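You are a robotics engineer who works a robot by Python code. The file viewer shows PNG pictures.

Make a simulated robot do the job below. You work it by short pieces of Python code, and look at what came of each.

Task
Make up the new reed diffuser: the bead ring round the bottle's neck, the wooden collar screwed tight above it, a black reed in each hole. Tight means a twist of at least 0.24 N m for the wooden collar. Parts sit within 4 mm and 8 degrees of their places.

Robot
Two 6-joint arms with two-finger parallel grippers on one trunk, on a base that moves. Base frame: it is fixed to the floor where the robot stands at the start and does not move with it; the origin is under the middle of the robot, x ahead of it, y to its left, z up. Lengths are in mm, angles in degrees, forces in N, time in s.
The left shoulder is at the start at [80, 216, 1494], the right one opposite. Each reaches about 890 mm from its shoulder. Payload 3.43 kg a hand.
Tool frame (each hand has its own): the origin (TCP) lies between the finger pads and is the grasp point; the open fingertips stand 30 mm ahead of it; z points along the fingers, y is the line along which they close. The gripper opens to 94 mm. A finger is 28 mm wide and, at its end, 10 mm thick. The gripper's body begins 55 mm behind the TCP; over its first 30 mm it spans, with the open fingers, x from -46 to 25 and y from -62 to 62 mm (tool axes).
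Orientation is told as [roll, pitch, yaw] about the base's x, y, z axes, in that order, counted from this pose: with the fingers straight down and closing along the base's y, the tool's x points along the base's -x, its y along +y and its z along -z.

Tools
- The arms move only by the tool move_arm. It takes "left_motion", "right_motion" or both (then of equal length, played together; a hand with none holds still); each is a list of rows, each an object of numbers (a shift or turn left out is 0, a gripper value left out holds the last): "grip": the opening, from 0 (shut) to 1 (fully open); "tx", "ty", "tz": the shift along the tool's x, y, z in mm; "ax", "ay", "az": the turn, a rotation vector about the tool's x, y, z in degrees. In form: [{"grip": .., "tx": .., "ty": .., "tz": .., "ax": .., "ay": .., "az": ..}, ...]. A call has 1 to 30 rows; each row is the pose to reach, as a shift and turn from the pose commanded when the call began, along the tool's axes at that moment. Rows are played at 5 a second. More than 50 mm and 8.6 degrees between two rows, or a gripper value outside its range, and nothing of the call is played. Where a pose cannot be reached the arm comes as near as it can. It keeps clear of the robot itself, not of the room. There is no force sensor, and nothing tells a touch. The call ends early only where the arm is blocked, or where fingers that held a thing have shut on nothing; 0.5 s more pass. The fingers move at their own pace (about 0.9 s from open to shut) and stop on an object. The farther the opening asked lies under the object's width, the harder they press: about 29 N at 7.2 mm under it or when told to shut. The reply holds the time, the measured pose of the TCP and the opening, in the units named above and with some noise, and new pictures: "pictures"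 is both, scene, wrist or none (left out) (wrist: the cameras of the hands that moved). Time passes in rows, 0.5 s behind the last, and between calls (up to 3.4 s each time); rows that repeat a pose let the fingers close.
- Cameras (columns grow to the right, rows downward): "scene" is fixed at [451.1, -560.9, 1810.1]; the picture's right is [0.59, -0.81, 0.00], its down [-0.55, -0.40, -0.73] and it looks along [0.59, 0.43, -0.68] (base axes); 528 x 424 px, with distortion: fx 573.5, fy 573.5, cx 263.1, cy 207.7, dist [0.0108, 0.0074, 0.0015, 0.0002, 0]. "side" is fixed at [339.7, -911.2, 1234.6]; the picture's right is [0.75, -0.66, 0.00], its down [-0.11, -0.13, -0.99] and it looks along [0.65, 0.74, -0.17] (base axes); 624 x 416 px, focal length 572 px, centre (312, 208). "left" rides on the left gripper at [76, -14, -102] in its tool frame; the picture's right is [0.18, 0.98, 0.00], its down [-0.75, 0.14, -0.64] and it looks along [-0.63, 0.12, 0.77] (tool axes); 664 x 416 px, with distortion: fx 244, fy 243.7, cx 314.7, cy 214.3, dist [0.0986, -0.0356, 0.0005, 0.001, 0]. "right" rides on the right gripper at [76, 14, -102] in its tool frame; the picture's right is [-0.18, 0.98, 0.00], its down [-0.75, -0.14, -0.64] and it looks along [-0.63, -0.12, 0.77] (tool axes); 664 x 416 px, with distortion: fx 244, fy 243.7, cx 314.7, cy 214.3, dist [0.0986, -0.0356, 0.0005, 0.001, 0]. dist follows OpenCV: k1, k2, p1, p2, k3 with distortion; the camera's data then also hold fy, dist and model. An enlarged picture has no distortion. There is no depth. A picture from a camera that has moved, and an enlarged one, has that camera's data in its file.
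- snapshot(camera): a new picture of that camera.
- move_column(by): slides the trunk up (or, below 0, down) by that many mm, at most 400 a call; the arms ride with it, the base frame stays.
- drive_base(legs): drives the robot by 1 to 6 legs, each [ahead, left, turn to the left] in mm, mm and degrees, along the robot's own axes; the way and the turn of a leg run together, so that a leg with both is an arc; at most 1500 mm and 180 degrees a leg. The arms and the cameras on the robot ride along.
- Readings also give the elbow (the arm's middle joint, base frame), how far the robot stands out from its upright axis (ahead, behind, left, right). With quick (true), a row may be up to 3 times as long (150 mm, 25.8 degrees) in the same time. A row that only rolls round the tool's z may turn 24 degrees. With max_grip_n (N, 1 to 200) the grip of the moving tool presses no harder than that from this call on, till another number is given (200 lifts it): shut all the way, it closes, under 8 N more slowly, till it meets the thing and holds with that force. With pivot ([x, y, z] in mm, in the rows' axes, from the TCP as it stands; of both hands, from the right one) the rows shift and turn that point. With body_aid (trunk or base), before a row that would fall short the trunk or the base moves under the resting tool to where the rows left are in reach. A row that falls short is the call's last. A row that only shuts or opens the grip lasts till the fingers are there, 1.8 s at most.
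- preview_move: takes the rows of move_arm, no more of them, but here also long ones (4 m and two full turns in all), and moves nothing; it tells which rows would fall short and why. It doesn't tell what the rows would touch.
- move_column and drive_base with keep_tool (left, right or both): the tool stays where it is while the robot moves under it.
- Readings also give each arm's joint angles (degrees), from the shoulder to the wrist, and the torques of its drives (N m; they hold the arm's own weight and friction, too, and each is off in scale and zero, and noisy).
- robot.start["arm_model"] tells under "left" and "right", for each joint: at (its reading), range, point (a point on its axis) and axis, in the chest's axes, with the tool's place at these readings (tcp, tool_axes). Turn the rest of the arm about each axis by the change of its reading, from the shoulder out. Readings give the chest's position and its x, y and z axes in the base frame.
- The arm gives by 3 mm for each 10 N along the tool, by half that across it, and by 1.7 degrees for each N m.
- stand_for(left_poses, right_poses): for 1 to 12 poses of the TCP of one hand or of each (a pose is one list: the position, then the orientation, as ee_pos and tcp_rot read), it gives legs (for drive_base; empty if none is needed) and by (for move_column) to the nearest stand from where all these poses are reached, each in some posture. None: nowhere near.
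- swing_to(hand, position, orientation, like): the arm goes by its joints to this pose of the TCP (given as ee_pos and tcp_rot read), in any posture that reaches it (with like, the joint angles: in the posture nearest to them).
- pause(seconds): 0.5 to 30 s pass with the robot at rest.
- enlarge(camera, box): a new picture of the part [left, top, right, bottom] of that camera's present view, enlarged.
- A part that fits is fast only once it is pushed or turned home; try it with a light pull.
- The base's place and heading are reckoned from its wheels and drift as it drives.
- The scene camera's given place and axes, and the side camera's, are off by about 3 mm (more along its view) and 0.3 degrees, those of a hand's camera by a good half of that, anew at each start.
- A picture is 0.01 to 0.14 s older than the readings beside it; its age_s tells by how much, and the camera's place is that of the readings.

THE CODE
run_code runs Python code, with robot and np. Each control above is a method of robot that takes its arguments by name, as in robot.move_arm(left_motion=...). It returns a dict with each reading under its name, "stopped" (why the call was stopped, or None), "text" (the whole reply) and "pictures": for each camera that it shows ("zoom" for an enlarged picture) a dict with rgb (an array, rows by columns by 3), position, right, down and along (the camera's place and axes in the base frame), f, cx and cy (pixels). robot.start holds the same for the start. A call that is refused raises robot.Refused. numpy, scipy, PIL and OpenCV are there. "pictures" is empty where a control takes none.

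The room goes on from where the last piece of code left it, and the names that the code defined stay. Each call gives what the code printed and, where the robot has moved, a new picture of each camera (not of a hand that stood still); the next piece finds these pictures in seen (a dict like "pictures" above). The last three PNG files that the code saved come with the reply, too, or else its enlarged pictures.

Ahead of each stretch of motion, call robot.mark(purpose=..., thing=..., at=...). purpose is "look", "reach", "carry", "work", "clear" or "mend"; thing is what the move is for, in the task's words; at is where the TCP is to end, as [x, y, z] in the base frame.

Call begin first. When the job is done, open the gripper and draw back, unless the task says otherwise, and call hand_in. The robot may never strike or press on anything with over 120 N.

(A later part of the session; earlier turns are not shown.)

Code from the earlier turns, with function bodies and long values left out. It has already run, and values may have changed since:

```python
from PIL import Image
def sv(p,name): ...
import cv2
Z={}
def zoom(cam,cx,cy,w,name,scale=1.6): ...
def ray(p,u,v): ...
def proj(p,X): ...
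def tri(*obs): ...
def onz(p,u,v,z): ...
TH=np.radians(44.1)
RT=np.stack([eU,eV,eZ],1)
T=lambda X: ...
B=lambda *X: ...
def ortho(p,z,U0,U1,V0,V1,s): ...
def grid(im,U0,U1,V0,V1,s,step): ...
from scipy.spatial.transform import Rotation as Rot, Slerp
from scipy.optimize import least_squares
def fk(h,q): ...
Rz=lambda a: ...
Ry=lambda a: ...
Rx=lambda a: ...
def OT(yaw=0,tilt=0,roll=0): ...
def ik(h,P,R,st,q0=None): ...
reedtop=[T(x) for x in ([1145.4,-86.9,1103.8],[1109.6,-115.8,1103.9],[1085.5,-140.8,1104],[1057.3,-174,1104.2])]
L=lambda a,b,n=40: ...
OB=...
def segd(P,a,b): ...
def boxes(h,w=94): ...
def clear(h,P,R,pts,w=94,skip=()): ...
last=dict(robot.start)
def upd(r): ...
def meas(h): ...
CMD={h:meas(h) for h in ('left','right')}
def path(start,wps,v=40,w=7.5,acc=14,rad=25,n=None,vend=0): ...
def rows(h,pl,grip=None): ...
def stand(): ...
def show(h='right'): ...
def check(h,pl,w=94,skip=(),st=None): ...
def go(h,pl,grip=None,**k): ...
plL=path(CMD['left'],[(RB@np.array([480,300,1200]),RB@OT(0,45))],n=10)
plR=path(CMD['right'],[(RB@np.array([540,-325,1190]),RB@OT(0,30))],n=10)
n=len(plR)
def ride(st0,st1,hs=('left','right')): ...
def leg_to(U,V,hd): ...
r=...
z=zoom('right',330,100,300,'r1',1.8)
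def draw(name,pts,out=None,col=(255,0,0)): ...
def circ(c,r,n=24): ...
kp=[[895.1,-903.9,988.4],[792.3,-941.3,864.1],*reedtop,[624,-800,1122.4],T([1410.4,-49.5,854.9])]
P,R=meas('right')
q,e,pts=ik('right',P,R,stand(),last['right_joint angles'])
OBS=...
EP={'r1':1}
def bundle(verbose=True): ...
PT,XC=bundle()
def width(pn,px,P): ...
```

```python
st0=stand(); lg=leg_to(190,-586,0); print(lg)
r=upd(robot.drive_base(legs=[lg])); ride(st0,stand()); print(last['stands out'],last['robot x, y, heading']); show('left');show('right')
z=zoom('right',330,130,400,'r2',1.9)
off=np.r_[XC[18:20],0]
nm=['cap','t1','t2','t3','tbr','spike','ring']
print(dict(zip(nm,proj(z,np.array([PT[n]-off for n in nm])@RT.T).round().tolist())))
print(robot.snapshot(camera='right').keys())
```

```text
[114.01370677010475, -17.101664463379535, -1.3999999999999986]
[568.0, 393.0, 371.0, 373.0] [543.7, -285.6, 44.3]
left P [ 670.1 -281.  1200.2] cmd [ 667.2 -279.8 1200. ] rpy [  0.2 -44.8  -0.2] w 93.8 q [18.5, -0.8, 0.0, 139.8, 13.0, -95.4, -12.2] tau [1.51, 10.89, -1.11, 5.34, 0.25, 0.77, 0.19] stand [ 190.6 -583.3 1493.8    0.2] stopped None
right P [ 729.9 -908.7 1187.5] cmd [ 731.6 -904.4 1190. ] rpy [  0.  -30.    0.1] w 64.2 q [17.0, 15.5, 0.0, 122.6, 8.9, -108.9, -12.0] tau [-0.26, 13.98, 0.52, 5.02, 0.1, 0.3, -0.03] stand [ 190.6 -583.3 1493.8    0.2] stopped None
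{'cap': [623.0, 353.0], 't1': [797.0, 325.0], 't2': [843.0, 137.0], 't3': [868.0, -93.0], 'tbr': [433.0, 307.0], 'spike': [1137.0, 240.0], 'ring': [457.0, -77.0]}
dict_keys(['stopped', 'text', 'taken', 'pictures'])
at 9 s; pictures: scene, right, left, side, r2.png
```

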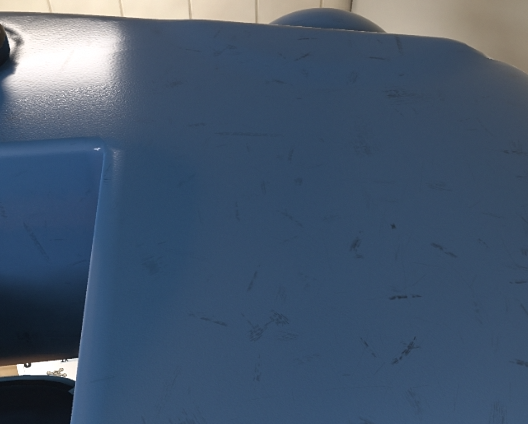

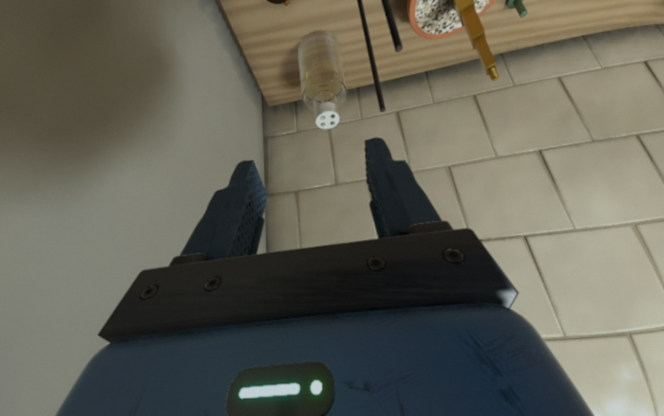

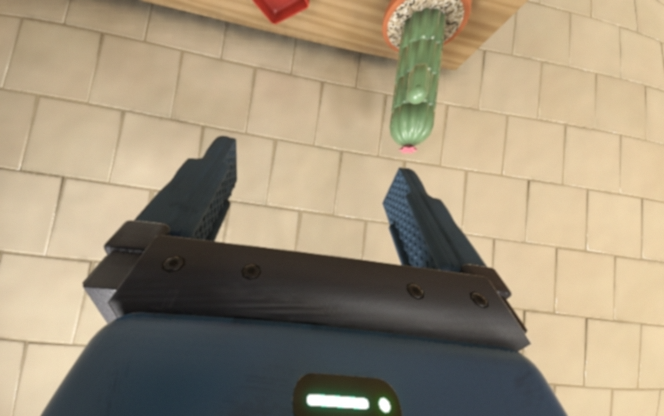

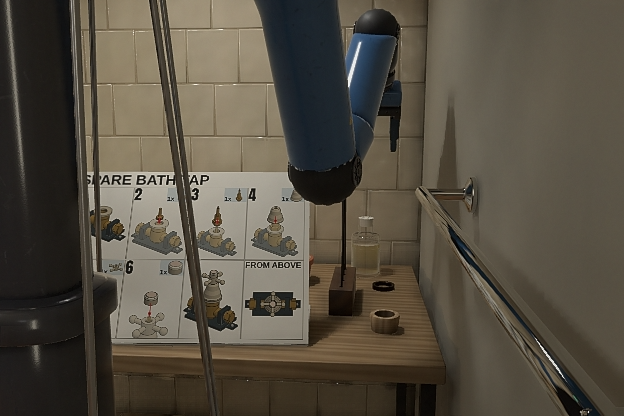

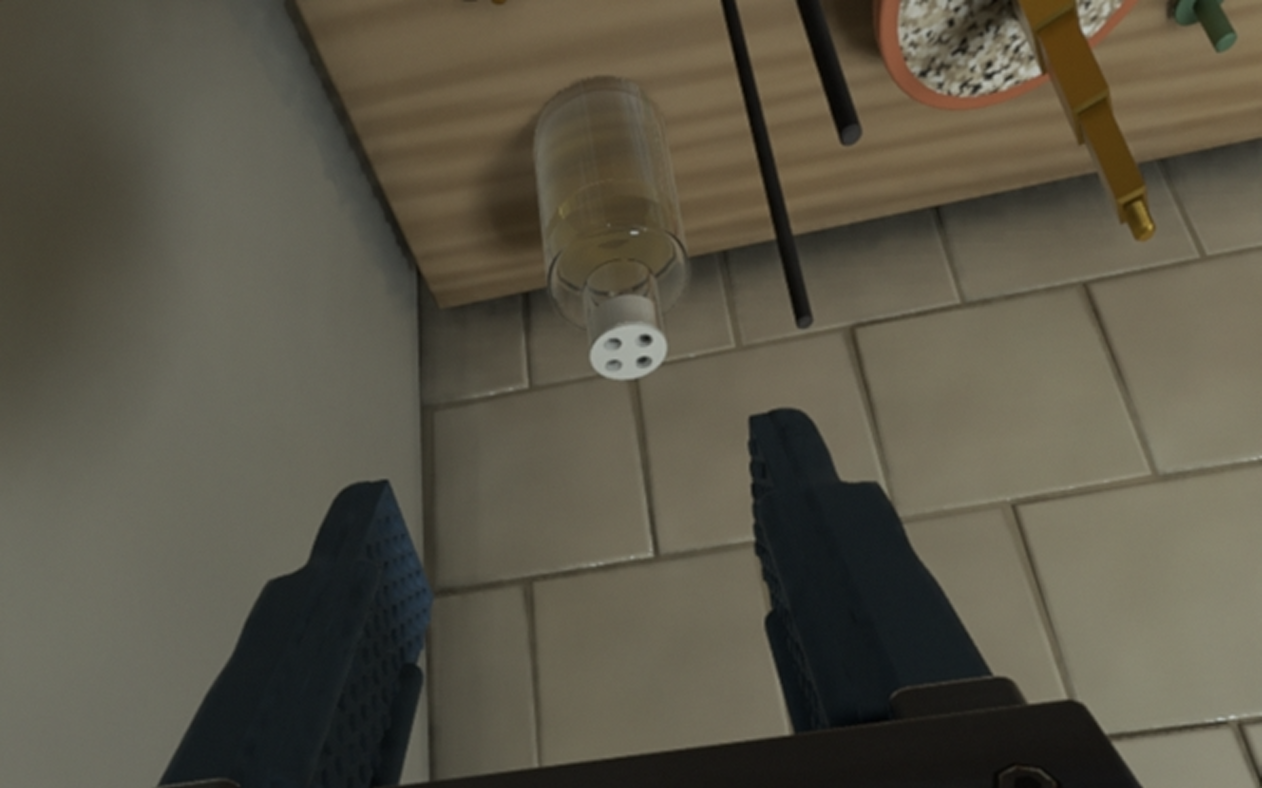

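```python
import inspect
for n,uv in {'cap':(628,351),'hFL':(644,361),'hFR':(613,365),'hNL':(645,339),'hNR':(613,343),'t1':(805,321),'t2':(850,135),'tbr':(441,307),'spike':(1144,233)}.items(): OBS[n].append(('r2',*uv))
EP['r2']=2
def bundle(verbose=True):
    names=list(OBS); ne=max(EP.values()); hp=list(EP); npar=18+3*ne+6*len(hp); o=np.array([800,-900,0.])
    X0=np.array([T(tri(*OBS[n])[0]) for n in names])
    def cam(pn,x):
        p=Z[pn]; C=T(p['position']); A=RT.T@np.stack([p['right'],p['down'],p['along']],1)
        k={'s':0,'d':1,'r':2}[pn[0]]; c=x[6*k:6*k+6]
        C=C+A@c[:3]; A=A@Rot.from_rotvec(c[3:],degrees=True).as_matrix()
        ep=EP[pn] if k==2 else 0
        if ep<ne:
            e=x[18+3*ep:21+3*ep]; C=Rz(e[2])@(C-o)+o+[e[0],e[1],0]; A=Rz(e[2])@A
        if k==2:
            j=hp.index(pn); c=x[18+3*ne+6*j:18+3*ne+6*j+6]; C=C+c[:3]; A=A@Rot.from_rotvec(c[3:],degrees=True).as_matrix()
        return C,A
    sig=np.r_[[2,2,4,.2,.2,.2]*2,[1.1,1.1,1.8,.12,.12,.12],[10,10,.6]*ne,[.7,.7,.7,.08,.08,.08]*len(hp)]
    pics=sorted({o_[0] for n in names for o_ in OBS[n]})
    def f(x):
        X=x[npar:].reshape(-1,3); out=[x[:npar]/sig]; cs={pn:cam(pn,x) for pn in pics}
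        for n,P in zip(names,X):
            for pn,u,v in OBS[n]:
                C,A=cs[pn]; c=(P-C)@A; p=Z[pn]
                out.append(np.array([c[0]-c[2]*(u-p['cx'])/p['f'],c[1]-c[2]*(v-p['cy'])/p['f']])/.3)
        return np.concatenate(out)
    s=least_squares(f,np.r_[np.zeros(npar),X0.ravel()],loss='soft_l1',f_scale=2); x=s.x
    PT=dict(zip(names,x[npar:].reshape(-1,3)))
    global CAMS; CAMS={pn:cam(pn,x) for pn in pics}
    if verbose:
        with np.printoptions(precision=2): print('scene',x[:6],'side',x[6:12],'hand',x[12:18],'drift',x[18:18+3*ne],'lastpic',x[npar-6:npar],'rms',np.sqrt(np.mean(s.fun[npar:]**2))*.3,'max',np.abs(s.fun[npar:]).max()*.3)
        print('; '.join(f'{n}{PT[n]}' for n in names))
    return PT,x[:npar]
PT,XC=bundle()
CMD['right']=(np.array([730.6,-907.8,1189.5]),OT(.1,30)); CMD['left']=(np.array([670,-282.,1200]),OT(0,45))
OB['reeds']=(np.vstack([L(PT[f't{i}'],PT[f'b{i}']) for i in (1,2,3,4)]),2); OB['spike']=(L(PT['spike'],PT['spike']-[0,0,140]),8)
rg=PT['ring']
pl=path(CMD['right'],[([rg[0]-5,rg[1]-2,1085],OT(3,8)),([rg[0],rg[1]-1,975],OT(5))]); check('right',pl,64)
print(robot.preview_move(right_motion=rows('right',pl))['text'])
```

```text
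scene [ 0.53 -0.52  2.31 -0.06  0.16 -0.23] side [-0.84 -0.08 -1.18  0.05 -0.11 -0.07] hand [-0.07 -0.06 -0.2  -0.01  0.01  0.1 ] drift [9.32 4.72 0.52 0.9  1.95 0.32] lastpic [-0.05 -0.03  0.43 -0.02 -0.02 -0.  ] rms 0.22175313021790663 max 1.19343971883184
cap[ 897.6 -897.9  991.7]; hFL[ 905.4 -891.7  992. ]; hFR[ 904.  -905.4  992.1]; hNL[ 892.  -890.3  991.7]; hNR[ 890.6 -904.   991.8]; ring[ 794.4 -936.6  868.6]; collar[ 565.3 -932.1  886.9]; t1[ 765.4 -854.9 1106.3]; t2[ 720.3 -851.2 1106.3]; t3[ 686.1 -852.9 1106.3]; t4[ 643.1 -857.5 1106.5]; b1[ 762.5 -856.   908.6]; b2[ 722.3 -855.2  908.7]; b3[ 682.6 -854.3  908.7]; b4[ 642.6 -853.4  909. ]; k1[ 624.3 -831.9  907.7]; k2[ 623.2 -874.6  908.3]; k3[ 781.9 -835.   908.3]; k4[ 780.  -877.7  908.6]; k5[ 624.4 -831.7  859.1]; k6[ 622.7 -874.7  859.6]; tbr[  982.2 -1010.    859.1]; spike[ 828.6 -732.1 1043.1]
[ 733.9 -909.5 1183.6] [  17.2   16.3    0.   120.7    8.7 -109.1  -12.4] 0.0 [('reeds/f1', 46), ('rail/elb', 70), ('rail/upper', 71)]
[ 743.3 -914.5 1166.9] [  17.1   17.9    0.   115.7    7.7 -109.1  -13.5] 0.0 [('reeds/f1', 34), ('wallR/body', 68), ('rail/elb', 70)]
[ 758.8 -922.6 1139.3] [  16.8   20.8    0.   106.7    6.1 -108.9  -15.2] 0.0 [('reeds/f1', 19), ('wallR/body', 60), ('wallR/f2', 66)]
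[ 777.1 -932.2 1107. ] [  16.5   25.     0.    94.8    4.1 -107.8  -17.1] 0.0 [('reeds/f1', 29), ('wallR/body', 49), ('wallR/f2', 56)]
[ 789.3 -938.1 1072.4] [  16.1   28.2    0.    83.6    2.4 -105.1  -18.4] 0.0 [('reeds/body', 35), ('reeds/f1', 36), ('wallR/body', 43)]
[ 791.7 -938.2 1034.4] [  15.7   28.9    0.    75.6    1.4 -100.5  -19.1] 0.0 [('reeds/body', 30), ('reeds/f1', 36), ('wallR/body', 43)]
[ 793.2 -937.9 1001.8] [ 15.4  30.2   0.   67.8   0.6 -96.1 -19.6] 0.0 [('reeds/body', 30), ('reeds/f1', 37), ('reeds/fore', 40)]
[ 794.1 -937.7  982. ] [ 15.1  31.4   0.   62.2   0.2 -93.1 -19.8] 0.0 [('reeds/body', 30), ('reeds/fore', 33), ('reeds/elb', 35)]
[ 794.4 -937.6  975. ] [ 15.1  31.9   0.   60.1  -0.  -92.  -19.9] 0.0 [('reeds/body', 30), ('reeds/fore', 30), ('reeds/elb', 33)]
every row is in reach
at 9 s; pictures: scene, side
```

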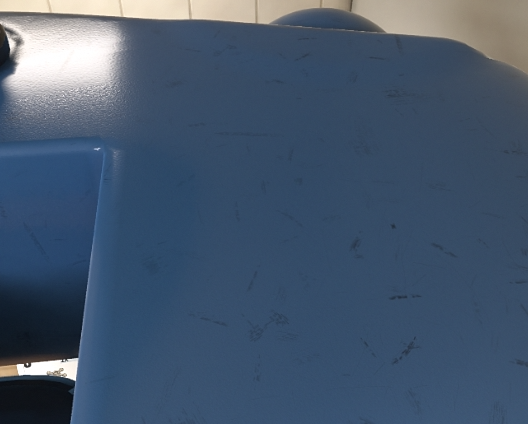

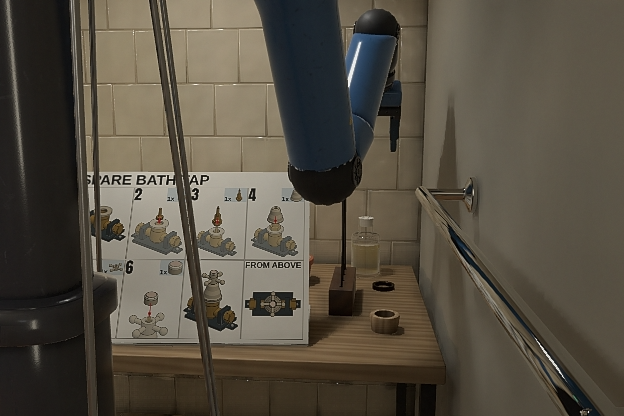

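```python
LOG=[]
def go(h,pl,grip=None,**k):
    r=upd(robot.move_arm(**{h+'_motion':rows(h,pl,grip)},**k)); CMD[h]=pl[-1]
    if r['stopped'] or 'short' in r['text']: print(r['text'])
    LOG.append((h,CMD[h],meas(h),last[h+'_joint angles'],last[h+'_joint torques'])); show(h); return r
def mark(p,t,at): robot.mark(purpose=p,thing=t,at=[float(a) for a in B(at)])
mark('reach','bead ring',[rg[0],rg[1],891])
pl=path(CMD['right'],[([765,rg[1]+2,1150],OT(0,20)),([rg[0]-3,rg[1]-1,1070],OT(0,5)),([rg[0],rg[1],960],OT(0))],rad=40)
r=go('right',pl); print(r['text'])
z=zoom('right',330,130,400,'r3',1.9)
def pj(name,nm): print(dict(zip(nm,proj(Z[name],np.array([PT[n] for n in nm])@RT.T).round().tolist())))
pj('r3',['ring','k3','k4','b1','b2','tbr','cap'])
zoom('side',370,215,260,'d3',1.9)
```

```text
right P [ 792.7 -936.5  960.2] cmd [ 794.4 -936.6  960. ] rpy [ 0.3  0.  -0.2] w 64.2 q [14.8, 32.1, 0.0, 57.0, 0.2, -89.1, -14.6] tau [-0.18, 19.59, 0.43, 6.35, 0.02, -0.09, -0.05] stand [ 188.6 -582.6 1493.     0.2] stopped None
clock: 10.8
left_ee_pos: [676.0, 262.6, 1201.0]
left_tcp_rot: [0.1, -44.8, 43.9]
left_grip_width: 93.8
left_joint angles: [18.5, -0.8, 0.0, 139.8, 13.0, -95.4, -12.2]
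left_joint torques: [1.7, 10.31, -0.99, 6.01, 0.21, 0.81, 0.08]
left_elbow: [464.6, -51.3, 1130.9]
right_ee_pos: [1221.0, -120.9, 960.2]
right_tcp_rot: [0.3, 0.0, 43.9]
right_grip_width: 64.2
right_joint angles: [14.8, 32.1, 0.0, 57.0, 0.2, -89.1, -14.6]
right_joint torques: [-0.18, 19.59, 0.43, 6.35, 0.02, -0.09, -0.05]
right_elbow: [944.3, -278.5, 1206.5]
right joints allow a turn about the tool's z of: [180.0, -150.0]
trunk travel left (down, up): [-825.0, 15.0]
robot x, y, heading: [543.5, -285.7, 44.3]
stands out: [650.0, 393.0, 371.0, 401.0]
chest position: [540.9, -287.1, 1493.0]
chest axes: [[0.7176, 0.6965, -0.0003], [-0.6965, 0.7176, 0.0001], [0.0003, 0.0002, 1.0]]
{'ring': [582.0, 405.0], 'k3': [1106.0, 327.0], 'k4': [871.0, 361.0], 'b1': [1003.0, 238.0], 'b2': [1051.0, -71.0], 'tbr': [496.0, 855.0], 'cap': [860.0, 1085.0]}
at 11 s; pictures: scene, right, side, r3.png, d3.png
```

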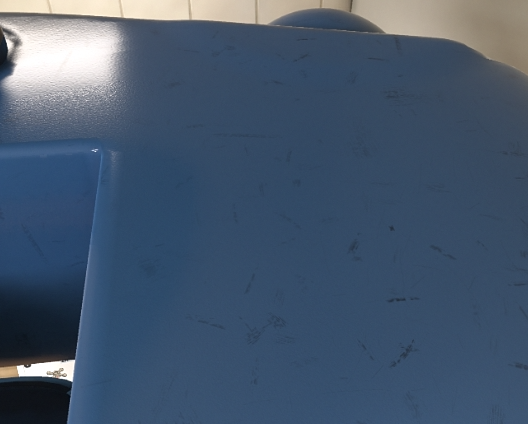

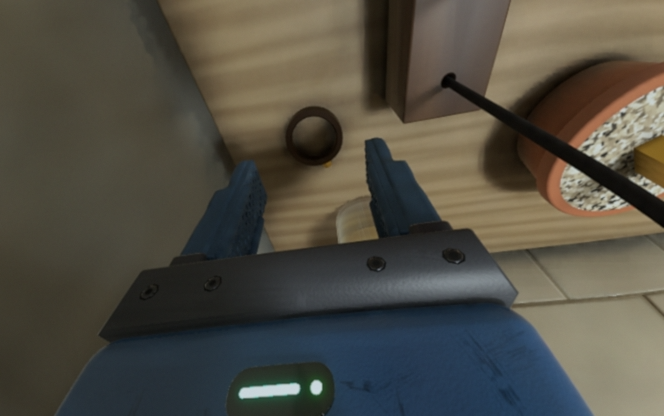

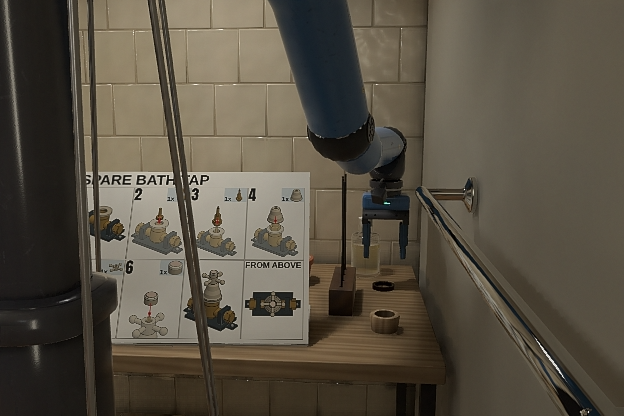

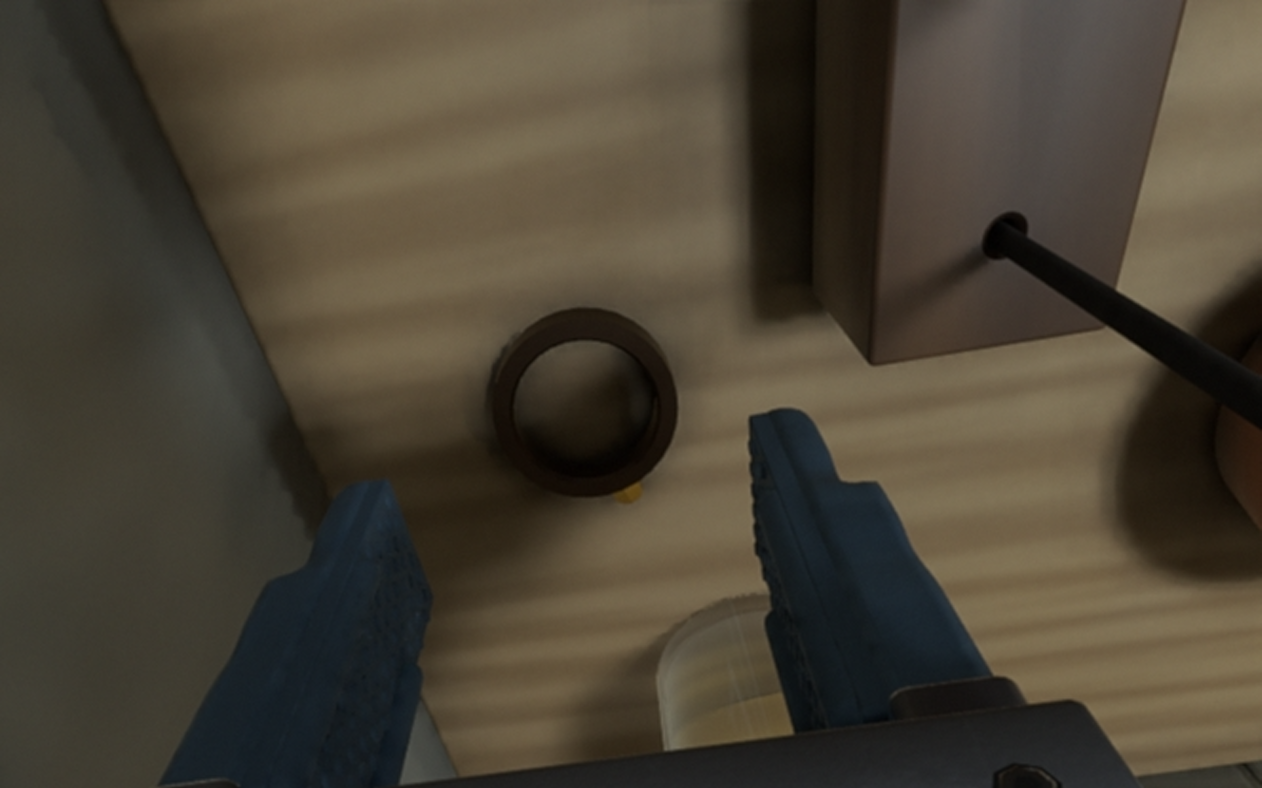

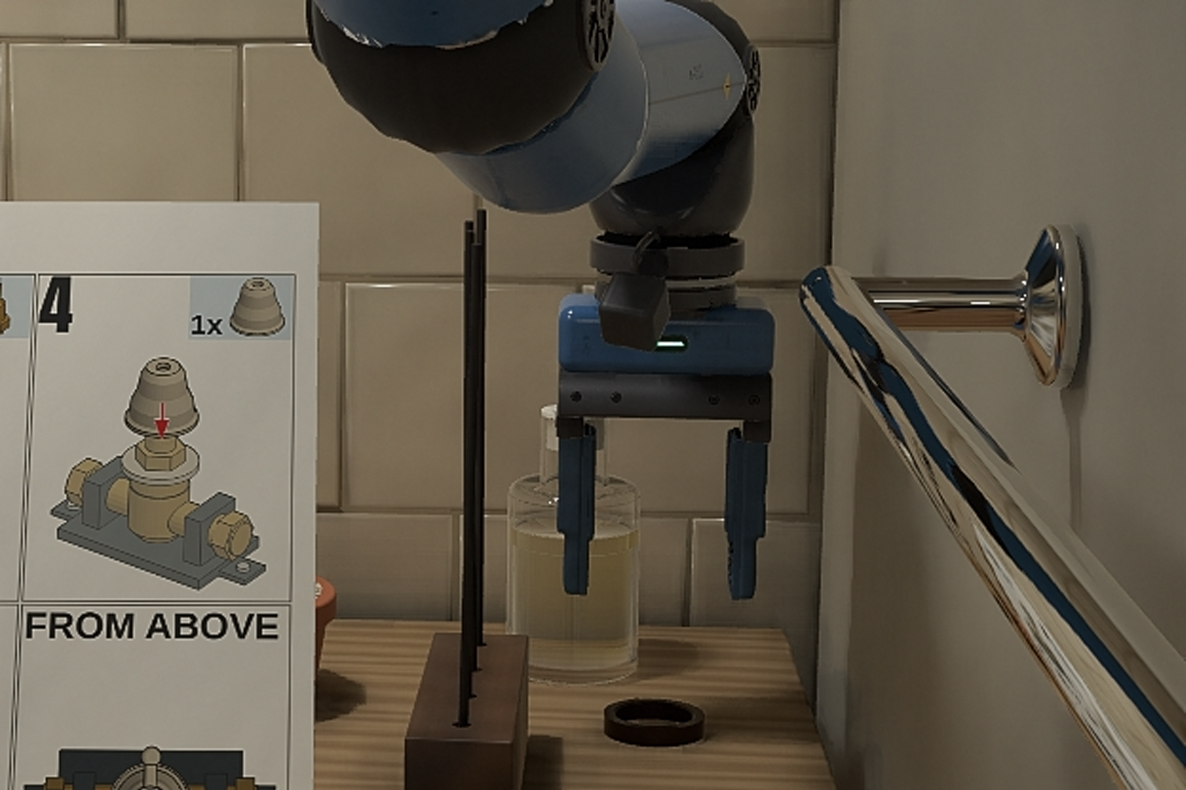

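```python
for n,uv in {'ring':(585,403),'k3':(1106,328),'k4':(872,363),'b1':(1005,236)}.items(): OBS[n].append(('r3',*uv))
EP['r3']=2
PT,XC=bundle()
def cside(z):
    C,A=CAMS['db']; z=dict(z); z['position']=RT@C; z['right'],z['down'],z['along']=(RT@A).T; return z
Z['d3c']=cside(Z['d3'])
P,R=meas('right'); q,e,pts=ik('right',P,R,stand(),last['right_joint angles']); print(pts[3:6])
print('tips px',proj(Z['d3c'],np.array([P+R@[14,37,30],P+R@[14,-37,30],*pts[3:6]])@RT.T))
rg=PT['ring']
for dz in (0,8,14):
  for yaw,tilt in ((0,0),(0,-4),(15,8)):
    st=[189.5,-583,1493.5+dz,.2]; R=OT(yaw,tilt); P=np.array([rg[0],rg[1],861])-R[:,2]*30
    q,e,pts=ik('right',P,R,st); print(dz,yaw,tilt,q,round(e,1),pts[4],'axis dist',[round(segd(PT[f't{i}'][None],pts[4]+(pts[4]-pts[5])*.15,pts[5])[0]) for i in (1,2,3,4)])
zoom('side',384,262,104,'d3b',1.9)
P,R=meas('right'); Z['d3b']=cside(Z['d3b']); draw('d3b',[P+R@[x,y,30] for x in (-14,14) for y in (-32,32)])
```

```text
scene [ 0.59 -0.62  1.91 -0.06  0.15 -0.22] side [-0.92 -0.02 -1.14  0.04 -0.11 -0.05] hand [-0.1  -0.15 -0.37 -0.01  0.01  0.11] drift [8.8  4.96 0.48 0.84 2.25 0.29] lastpic [-0.01 -0.19  0.08 -0.01 -0.01 -0.01] rms 0.22348067545642095 max 1.3779370629489307
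cap[ 897.9 -897.7  991.2]; hFL[ 905.7 -891.4  991.4]; hFR[ 904.3 -905.2  991.5]; hNL[ 892.3 -890.   991.2]; hNR[ 890.9 -903.7  991.3]; ring[ 794.1 -936.2  868.2]; collar[ 565.1 -931.6  886.5]; t1[ 765.6 -854.6 1105.9]; t2[ 720.4 -850.8 1106. ]; t3[ 686.1 -852.5 1106. ]; t4[ 643.1 -857.  1106.1]; b1[ 762.3 -855.6  908.3]; b2[ 722.3 -854.7  908.3]; b3[ 682.6 -853.8  908.2]; b4[ 642.5 -852.9  908.5]; k1[ 624.2 -831.4  907.3]; k2[ 623.1 -874.1  907.8]; k3[ 782.2 -834.5  907.7]; k4[ 780.4 -877.4  907.9]; k5[ 624.3 -831.1  858.7]; k6[ 622.6 -874.2  859.2]; tbr[  982.5 -1009.9   858.4]; spike[ 828.8 -731.7 1042.9]
[[ 486.4 -855.9 1206.7]
 [ 584.  -881.9 1168.2]
 [ 792.6 -937.5 1165.2]]
tips px [[577.  590.6]
 [740.5 595.5]
 [458.5   0.7]
 [540.   97.8]
 [672.   73.2]]
0 0 0 [ 14.9  38.    0.   33.7  -0.  -71.7 -14.7] 0.0 [ 595.7 -884.  1163.7] axis dist [72, 67, 61, 57]
0 0 -4 [ 14.5  48.6   0.   12.5  -1.1 -64.9 -13.8] 1.3 [ 625.9 -889.1 1200.4] axis dist [71, 74, 77, 86]
0 15 8 [ 16.7  29.6   0.   48.2   4.4 -71.  -32.7] 0.0 [ 560.1 -884.5 1139.3] axis dist [87, 78, 67, 53]
8 0 0 [ 14.9  39.7   0.   28.8  -0.  -68.5 -14.7] 0.0 [ 599.7 -885.  1175. ] axis dist [72, 68, 65, 64]
8 0 -4 [ 14.5  48.    0.   12.5  -1.1 -63.9 -13.8] 5.4 [ 622.9 -888.3 1204.6] axis dist [71, 75, 78, 87]
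8 15 8 [ 16.7  30.4   0.   45.4   4.5 -69.  -32.9] 0.0 [ 561.8 -885.  1146.9] axis dist [87, 78, 68, 55]
14 0 0 [ 14.9  41.7   0.   23.8  -0.  -65.4 -14.7] 0.0 [ 604.1 -886.2 1185.7] axis dist [72, 70, 69, 71]
14 0 -4 [ 14.5  47.6   0.   12.5  -1.1 -63.1 -13.8] 8.5 [ 620.6 -887.7 1207.7] axis dist [72, 75, 79, 88]
14 15 8 [ 16.7  31.    0.   43.1   4.5 -67.3 -33. ] 0.0 [ 563.3 -885.4 1152.9] axis dist [87, 78, 68, 56]
at 11 s; pictures: d3b.png
```

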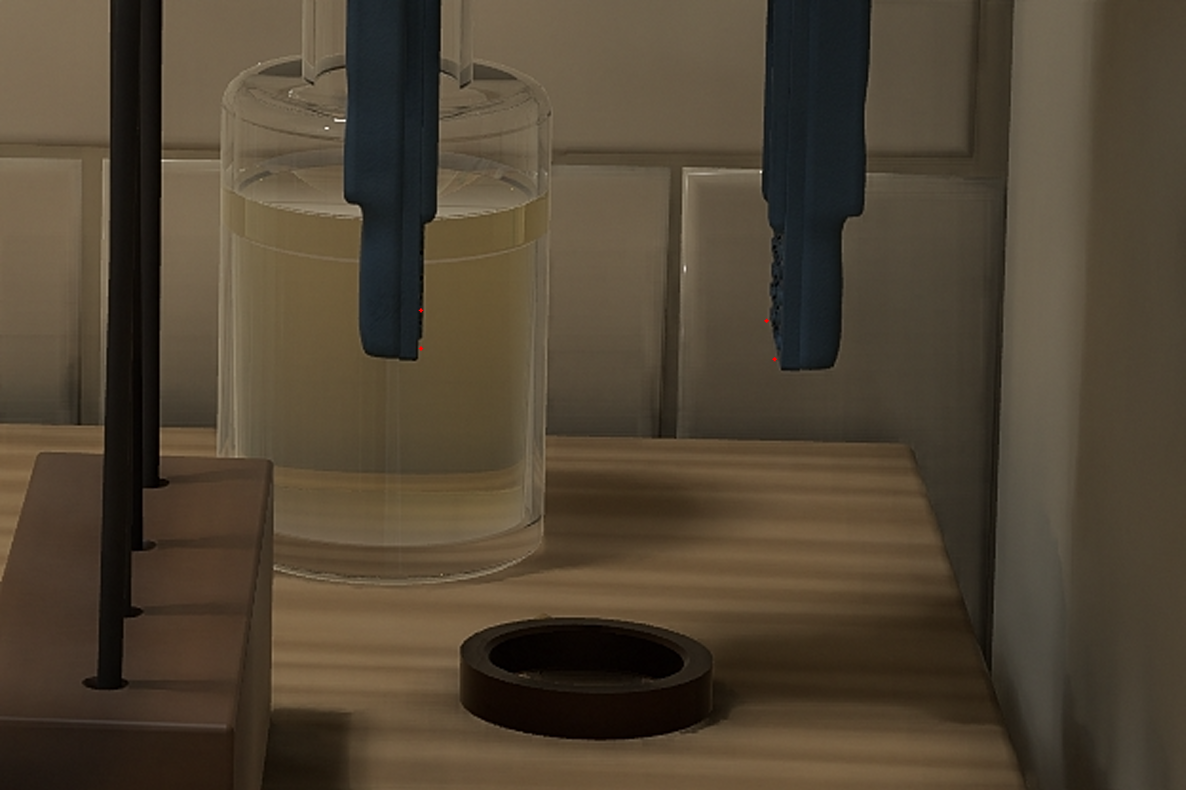

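```python
pl=path(CMD['right'],[([795.3,-936.2,903],OT(0))],v=25,acc=10)
r=go('right',pl)
zoom('side',384,268,104,'d4',1.6); zoom('side',360,170,160,'d4b',1.4)
z=zoom('right',322,185,220,'r4',1.6); P,R=meas('right')
draw('r4',np.vstack([circ(PT['ring'],23.5),[P+R@[x,y,30] for x in (-14,14) for y in (-32,32)]]))
```

```text
right P [ 792.1 -936.1  903. ] cmd [ 795.3 -936.2  903. ] rpy [ 0.  -0.2 -0.1] w 64.2 q [14.9, 36.3, 0.0, 39.1, 0.2, -75.3, -14.8] tau [-0.33, 20.66, 0.48, 5.66, -0.06, -0.02, -0.02] stand [ 188.3 -582.5 1493.     0.2] stopped None
at 12 s; pictures: scene, right, side, d4.png, d4b.png, r4.png
```

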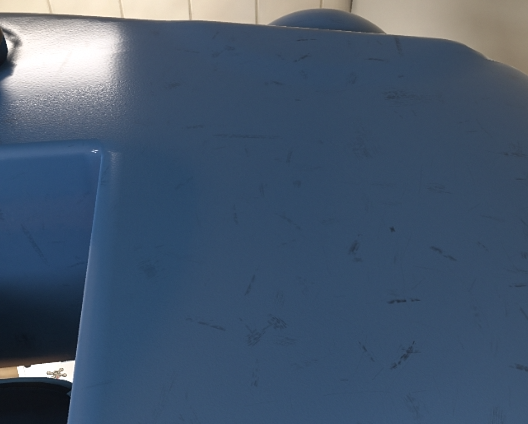

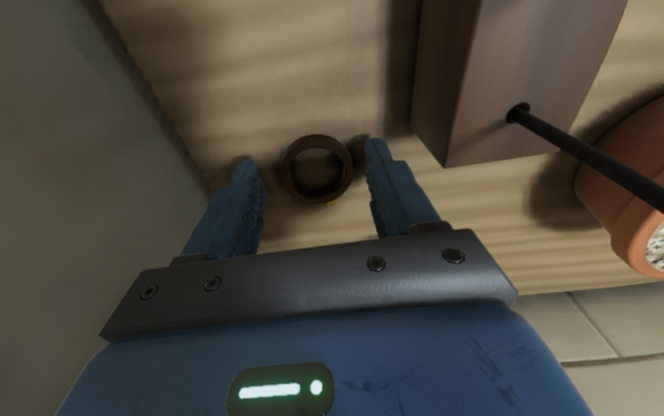

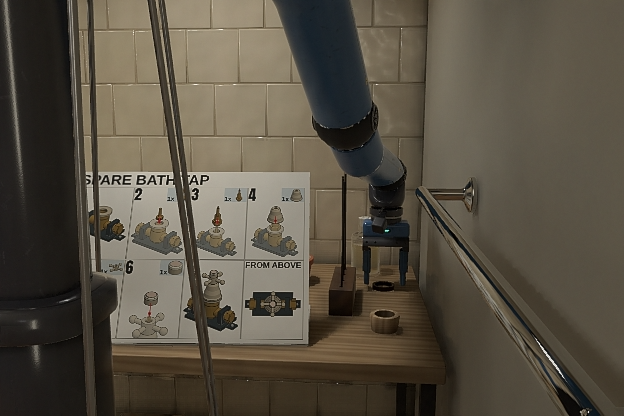

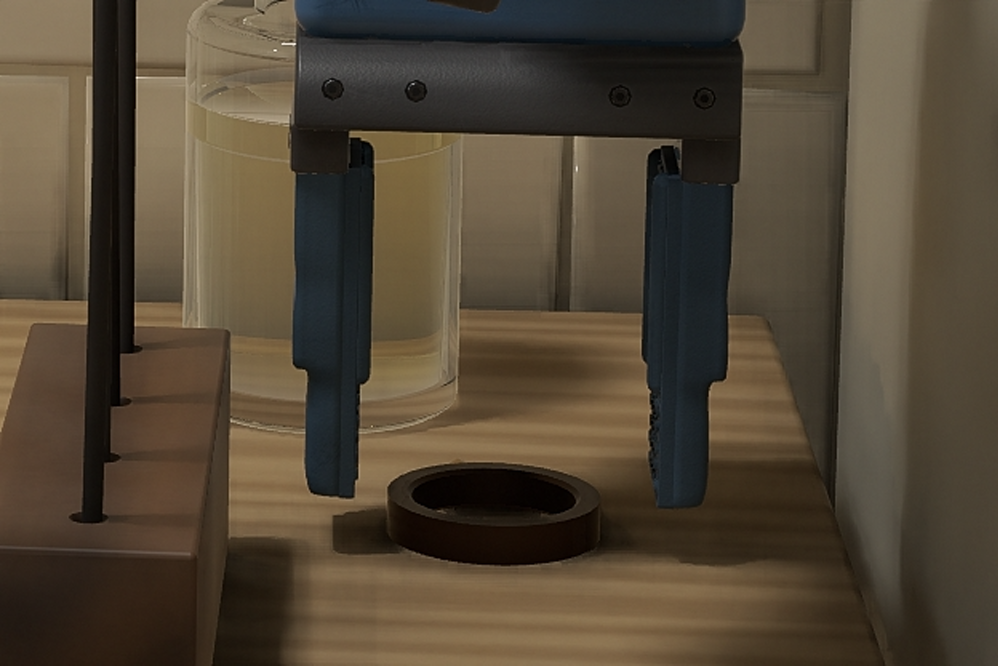

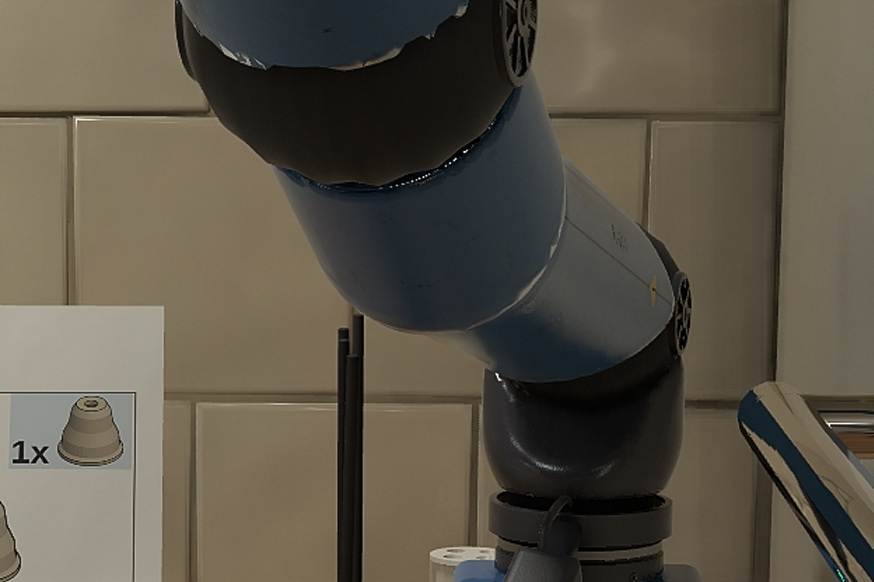

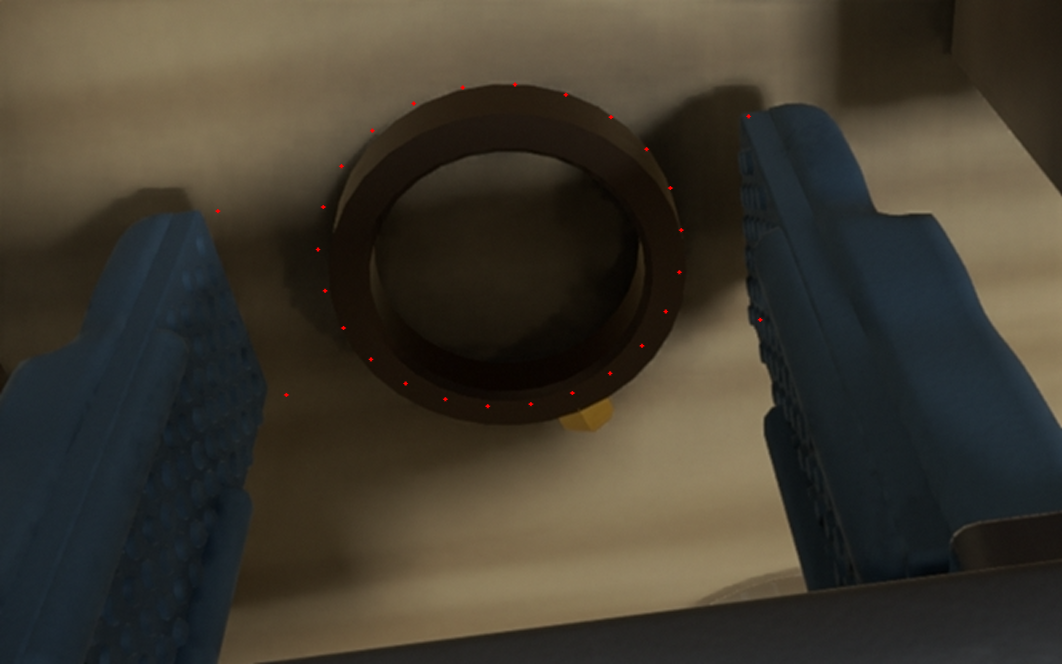

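```python
z=zoom('right',420,140,340,'r4w',1.9); pj('r4w',['ring','k3','k4','b1'])
for n in ('r3','r4','r4w'):
    with np.printoptions(precision=4): print(n,T(Z[n]['position']),T(Z[n]['along']),T(Z[n]['right']),Z[n]['f'],Z[n]['cx'],Z[n]['cy'],Z[n]['age_s'])
draw('r4w',np.vstack([circ(PT['ring'],23.5),[PT[n] for n in ('k3','k4','b1')]]))
draw('r3',np.vstack([circ(PT['ring'],23.5),[PT[n] for n in ('k3','k4','b1')]]))
for l in LOG: print(fk('right',l[3])[0])
```

```text
{'ring': [261.0, 500.0], 'k3': [1132.0, 434.0], 'k4': [738.0, 486.0], 'b1': [988.0, 294.0]}
r3 [ 716.2197 -921.184  1060.9   ] [ 0.6317 -0.1172 -0.7664] [0.1865 0.9825 0.0035] 797.43 587.55 655.9499999999999 0.03
r4 [ 717.0859 -922.3019 1004.8   ] [ 0.632  -0.1172 -0.7661] [0.1873 0.9823 0.0041] 1194.24 498.06000000000006 475.02 0.044
r4w [ 717.0859 -922.3019 1004.8   ] [ 0.632  -0.1172 -0.7661] [0.1873 0.9823 0.0041] 936.5099999999999 260.17999999999995 668.1099999999999 0.044
[ 602.8 -353.1 -534. ]
[ 604.3 -354.5 -590.7]
at 12 s; pictures: r4w.png, r3.png
```

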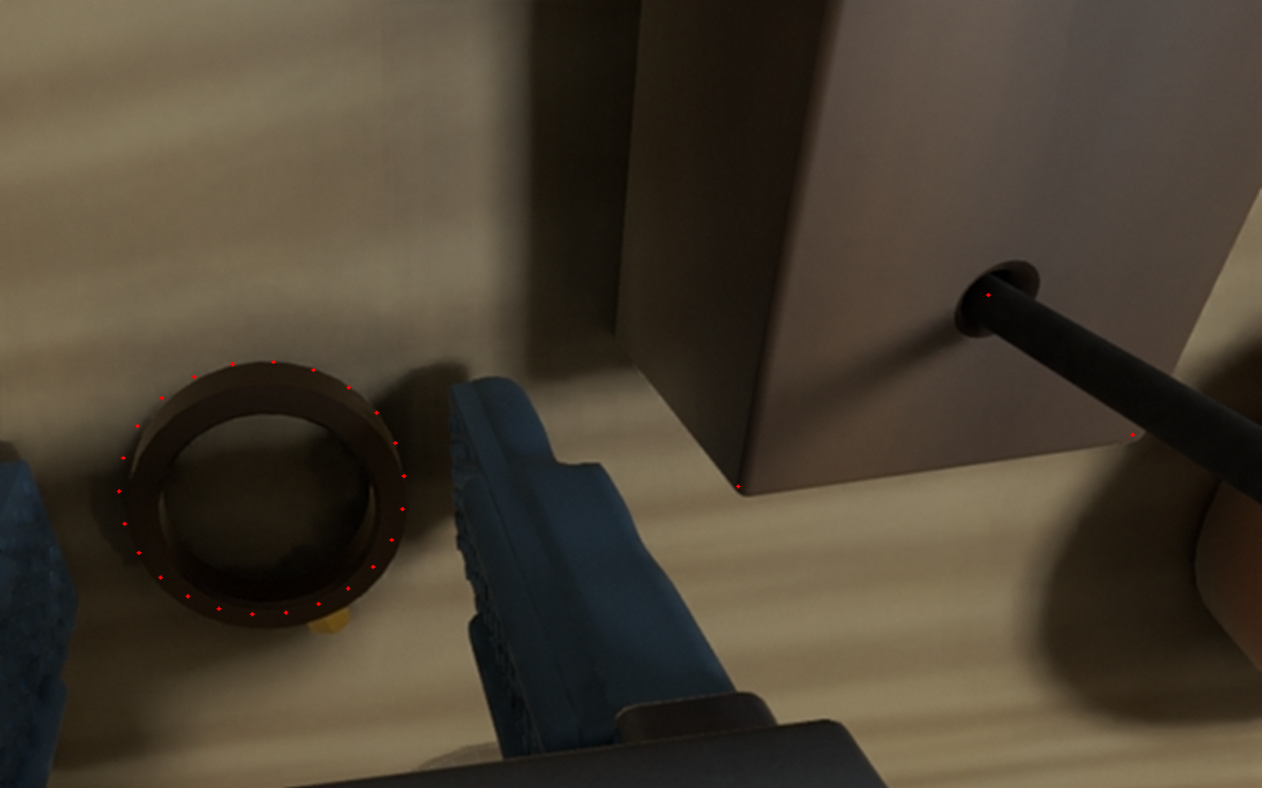

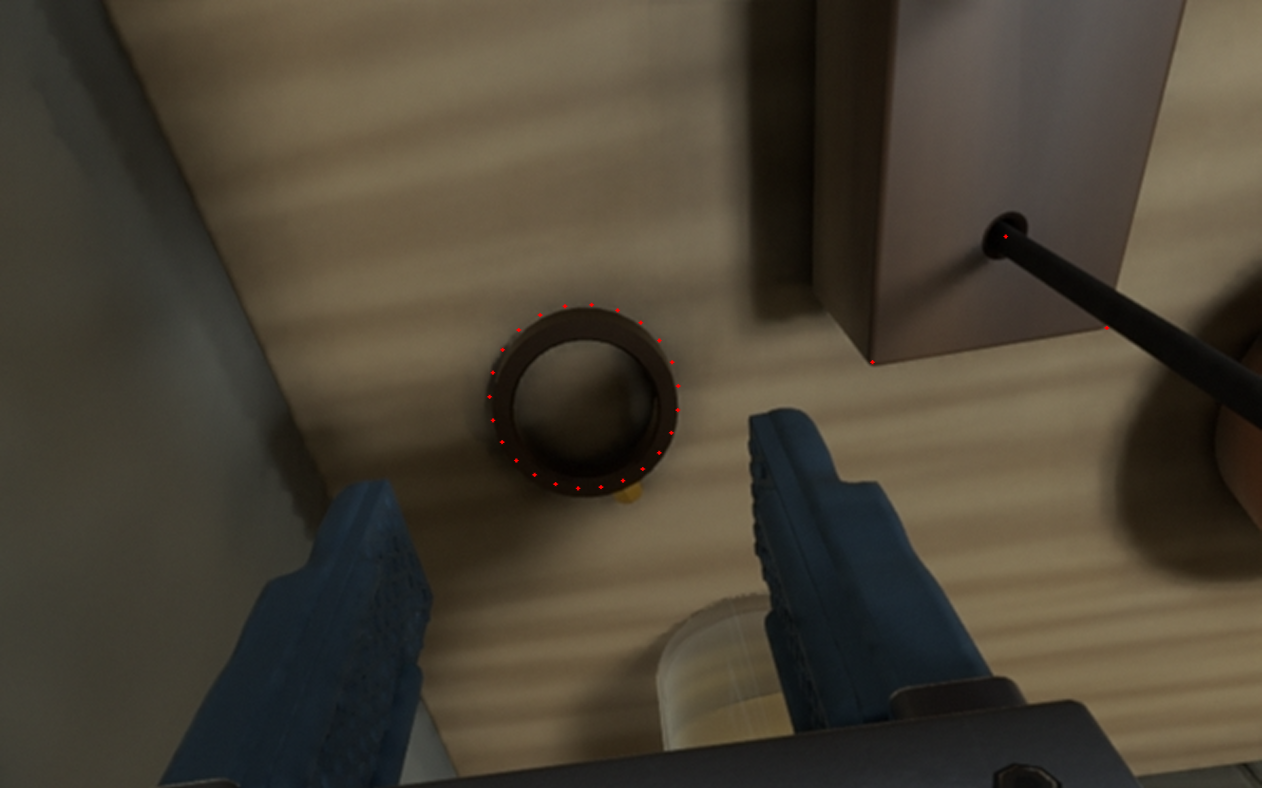

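```python
from scipy.ndimage import map_coordinates, gaussian_filter
def fitcirc(name,c0,r0,arcs=((0,360),),free='xy',win=8,pol=0,sig=1.2,out=None,n=120,pic=None):
    p=pic or Z[name]; g=gaussian_filter(np.log(p['rgb'].astype(float).mean(2)+8),sig)
    a=np.radians(np.concatenate([np.arange(a0,a1,360/n) for a0,a1 in arcs])); D=np.stack([np.cos(a),np.sin(a),0*a],1)
    x=np.r_[c0,r0].astype(float); idx=['xyzr'.index(k) for k in free]
    pr=lambda x,dr=0,DD=D: proj(p,(x[:3]+(x[3]+dr)*DD)@RT.T)
    for w in (win,win*.6,max(2,win*.35)):
        uv=pr(x); t=pr(x,0,D@Rz(1).T)-uv; nn=np.stack([t[:,1],-t[:,0]],1); nn/=np.linalg.norm(nn,axis=1)[:,None]
        nn*=np.sign(((pr(x,1)-uv)*nn).sum(1))[:,None]
        s=np.arange(-w,w+.01,.25); Q=uv[:,None]+s[None,:,None]*nn[:,None]
        d=np.gradient(map_coordinates(g,[Q[...,1],Q[...,0]],order=3,mode='nearest'),axis=1); d=np.abs(d) if pol==0 else d*pol
        k=d.argmax(1); E=Q[np.arange(len(a)),k]; wt=np.clip(d.max(1)/np.percentile(d.max(1),60),0,1)*((k>0)&(k<len(s)-1))
        def f(y):
            xx=x.copy(); xx[idx]=y; return ((pr(xx)-E)*nn).sum(1)*wt
        so=least_squares(f,x[idx],loss='cauchy',f_scale=1); x[idx]=so.x
    if out is not None:
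        for u,v in pr(x)[::3]: cv2.circle(out,(int(round(u*8)),int(round(v*8))),8,(255,0,0),-1,cv2.LINE_AA,3)
    with np.printoptions(precision=2): print(name,'circle',x,'res px',round(float(np.median(np.abs(so.fun))),2))
    return x
def bright(name,gam=.55): return (255*(Z[name]['rgb']/255.)**gam).astype(np.uint8)
def setobs(n,pn,uv): OBS[n]=[o for o in OBS.get(n,[]) if o[0]!=pn]+[(pn,float(uv[0]),float(uv[1]))]
def cobs(n,pn,x): setobs(n,pn,proj(Z[pn],B(x[:3]))[0])
ims=[]
for pn,uv,z0 in (('r4',(508,279),868),('r3',(585,413),868),('r1',(379,232),868),('sr',(535,408),866),('dr',(505,295),866)):
    im=bright(pn); x=fitcirc(pn,T(onz(pn,*uv,z0)),23.4,free='xyr',out=im,win=6); cobs('ring',pn,x)
    u,v=uv; s=int(23.5*1.3/width(pn,1,x[:3])); ims.append(cv2.resize(im[max(0,v-s):v+s,u-s:u+s],(300,300)))
for pn,uv,z0 in (('r2',(628,352),991),('r1',(539,615),991),('sb',(506,174),990)):
    im=Z[pn]['rgb'].copy(); x=fitcirc(pn,T(onz(pn,*uv,z0)),17,free='xyr',out=im,win=3); 
    u,v=uv; s=int(17*1.3/width(pn,1,x[:3])); ims.append(cv2.resize(im[max(0,v-s):v+s,u-s:u+s],(300,300)))
Image.fromarray(np.vstack([np.hstack(ims[:4]),np.hstack(ims[4:])])).save('fit.png')
for n,uv in {'k4':(745,493),'b1':(997,300)}.items(): setobs(n,'r4w',uv)
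EP['r4']=2;EP['r4w']=2
def bundle(verbose=True,ps=(.2,.025)):
    names=[n for n in OBS if len(OBS[n])>1]; ne=max(EP.values()); hp=list(EP); npar=18+3*ne+6*len(hp); o=np.array([800,-900,0.])
    X0=np.array([T(tri(*OBS[n])[0]) for n in names])
    def cam(pn,x):
        p=Z[pn]; C=T(p['position']); A=RT.T@np.stack([p['right'],p['down'],p['along']],1)
        k={'s':0,'d':1,'r':2}[pn[0]]; c=x[6*k:6*k+6]
        C=C+A@c[:3]; A=A@Rot.from_rotvec(c[3:],degrees=True).as_matrix()
        ep=EP[pn] if k==2 else 0
        if ep<ne:
            e=x[18+3*ep:21+3*ep]; C=Rz(e[2])@(C-o)+o+[e[0],e[1],0]; A=Rz(e[2])@A
        if k==2:
            j=hp.index(pn); c=x[18+3*ne+6*j:18+3*ne+6*j+6]; C=C+c[:3]; A=A@Rot.from_rotvec(c[3:],degrees=True).as_matrix()
        return C,A
    sig=np.r_[[2,2,4,.2,.2,.2]*2,[1.1,1.1,1.8,.12,.12,.12],[10,10,.6]*ne,([ps[0]]*3+[ps[1]]*3)*len(hp)]
    pics=sorted({o_[0] for n in names for o_ in OBS[n]})
    def f(x):
        X=x[npar:].reshape(-1,3); out=[x[:npar]/sig]; cs={pn:cam(pn,x) for pn in pics}
        for n,P in zip(names,X):
            for pn,u,v in OBS[n]:
                C,A=cs[pn]; c=(P-C)@A; p=Z[pn]
                out.append(np.array([c[0]-c[2]*(u-p['cx'])/p['f'],c[1]-c[2]*(v-p['cy'])/p['f']])/.3)
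        return np.concatenate(out)
    s=least_squares(f,np.r_[np.zeros(npar),X0.ravel()],loss='soft_l1',f_scale=2); x=s.x
    PT=dict(zip(names,x[npar:].reshape(-1,3)))
    global CAMS; CAMS={pn:cam(pn,x) for pn in pics}
    if verbose:
        with np.printoptions(precision=2): print('scene',x[:6],'side',x[6:12],'hand',x[12:18],'drift',x[18:18+3*ne],'lastpic',x[npar-6:npar],'rms',np.sqrt(np.mean(s.fun[npar:]**2))*.3,'max',np.abs(s.fun[npar:]).max()*.3)
        print('; '.join(f'{n}{PT[n]}' for n in names))
    return PT,x[:npar]
PT,XC=bundle()
```

```text
r4 circle [ 797.81 -935.96  868.     23.37] res px 0.16
r3 circle [ 797.08 -936.6   868.     23.19] res px 0.14
r1 circle [ 796.58 -939.31  868.     23.06] res px 0.12
sr circle [ 789.78 -937.33  866.     23.38] res px 0.14
dr circle [ 789.69 -944.27  866.     23.39] res px 0.15
r2 circle [ 898.63 -898.37  991.     17.28] res px 0.18
r1 circle [ 899.39 -901.02  991.     17.24] res px 0.01
sb circle [ 892.39 -900.32  990.     17.07] res px 0.23
scene [ 0.8   0.18  4.22 -0.06  0.13 -0.21] side [-1.06  0.14  0.2   0.05 -0.12 -0.04] hand [-0.02 -0.05  1.25 -0.    0.05  0.14] drift [11.11  4.45  0.57  0.49  2.04  0.35] lastpic [-0.08 -0.07 -0.09  0.   -0.   -0.  ] rms 0.17472016569587207 max 0.8718343669623039
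cap[ 898.2 -897.6  991.6]; hFL[ 906.  -891.3  991.9]; hFR[ 904.7 -905.   992. ]; hNL[ 892.7 -889.9  991.6]; hNR[ 891.3 -903.6  991.7]; ring[ 797.7 -936.1  868.2]; collar[ 566.8 -931.9  887. ]; t1[ 766.3 -854.8 1106. ]; t2[ 721.3 -851.2 1106.1]; t3[ 687.1 -852.8 1106.1]; t4[ 644.2 -857.5 1106.2]; b1[ 763.  -855.8  908.9]; b2[ 723.  -855.   908.9]; b3[ 683.7 -854.1  908.7]; b4[ 643.8 -853.3  909. ]; k1[ 625.5 -831.9  907.8]; k2[ 624.5 -874.5  908.3]; k3[ 782.8 -834.8  908.3]; k4[ 781.  -877.5  908.7]; k5[ 625.7 -831.6  859.3]; k6[ 624.  -874.5  859.8]; tbr[  982.7 -1009.3   859.2]; spike[ 829.5 -732.1 1043. ]
at 12 s; pictures: fit.png
```

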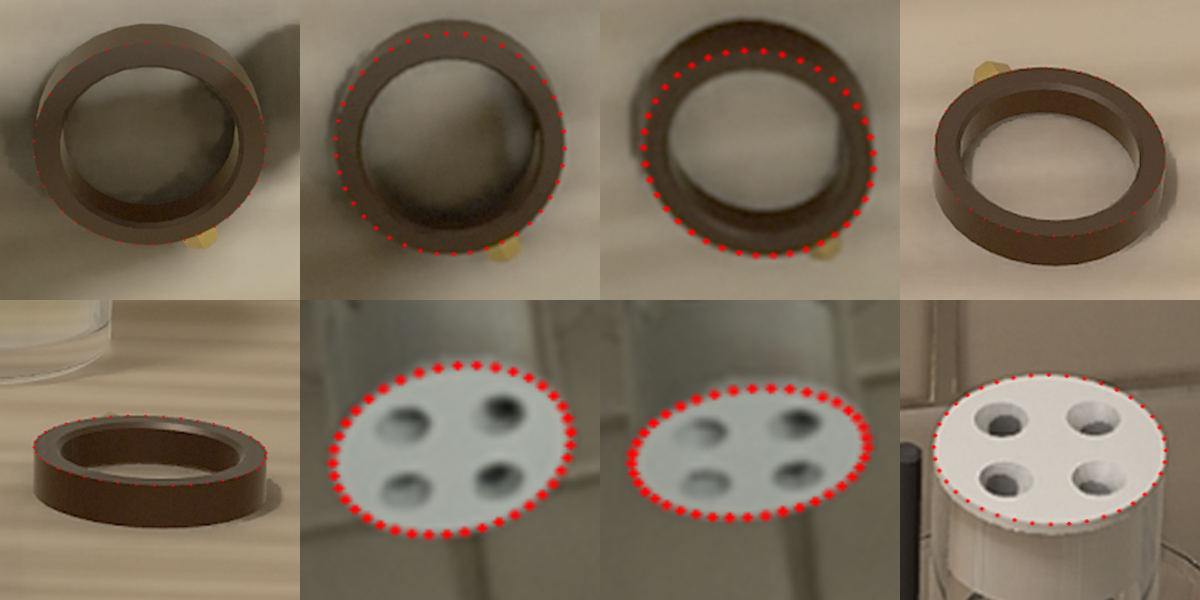

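```python
pl=path(CMD['right'],[([800.2,-934.1,891.8],OT(0))],v=10,acc=6)
r=go('right',pl+[pl[-1]],[None]*len(pl)+[0],max_grip_n=15)
def campose(p=None):
    p=p or robot.snapshot(camera='right')['pictures']['right']
    return T(p['position']), RT.T@np.stack([p['right'],p['down'],p['along']],1)
zoom('side',384,268,104,'d5',1.6)
z=zoom('right',322,185,220,'r5',1.6); im=bright('r5'); xr=fitcirc('r5',[797.8,-936,868],23.4,free='xyr',out=im); Image.fromarray(im).save('r5.png')
with np.printoptions(precision=3): print(campose(z))
```

```text
right P [ 798.5 -933.4  891.7] cmd [ 800.2 -934.1  891.8] rpy [ 0.2  0.  -0.2] w 46.0 q [14.4, 39.9, 0.0, 30.2, 0.1, -70.1, -14.3] tau [-0.35, 20.37, 0.62, 5.55, -0.04, -0.1, 0.0] stand [ 188.2 -582.5 1493.     0.2] stopped None
r5 circle [ 798.04 -934.47  868.     23.52] res px 0.28
(array([ 722.541, -918.397,  994.5  ]), array([[ 0.187,  0.752,  0.632],
       [ 0.982, -0.144, -0.119],
       [ 0.001,  0.643, -0.766]]))
at 15 s; pictures: scene, right, side, d5.png, r5.png
```

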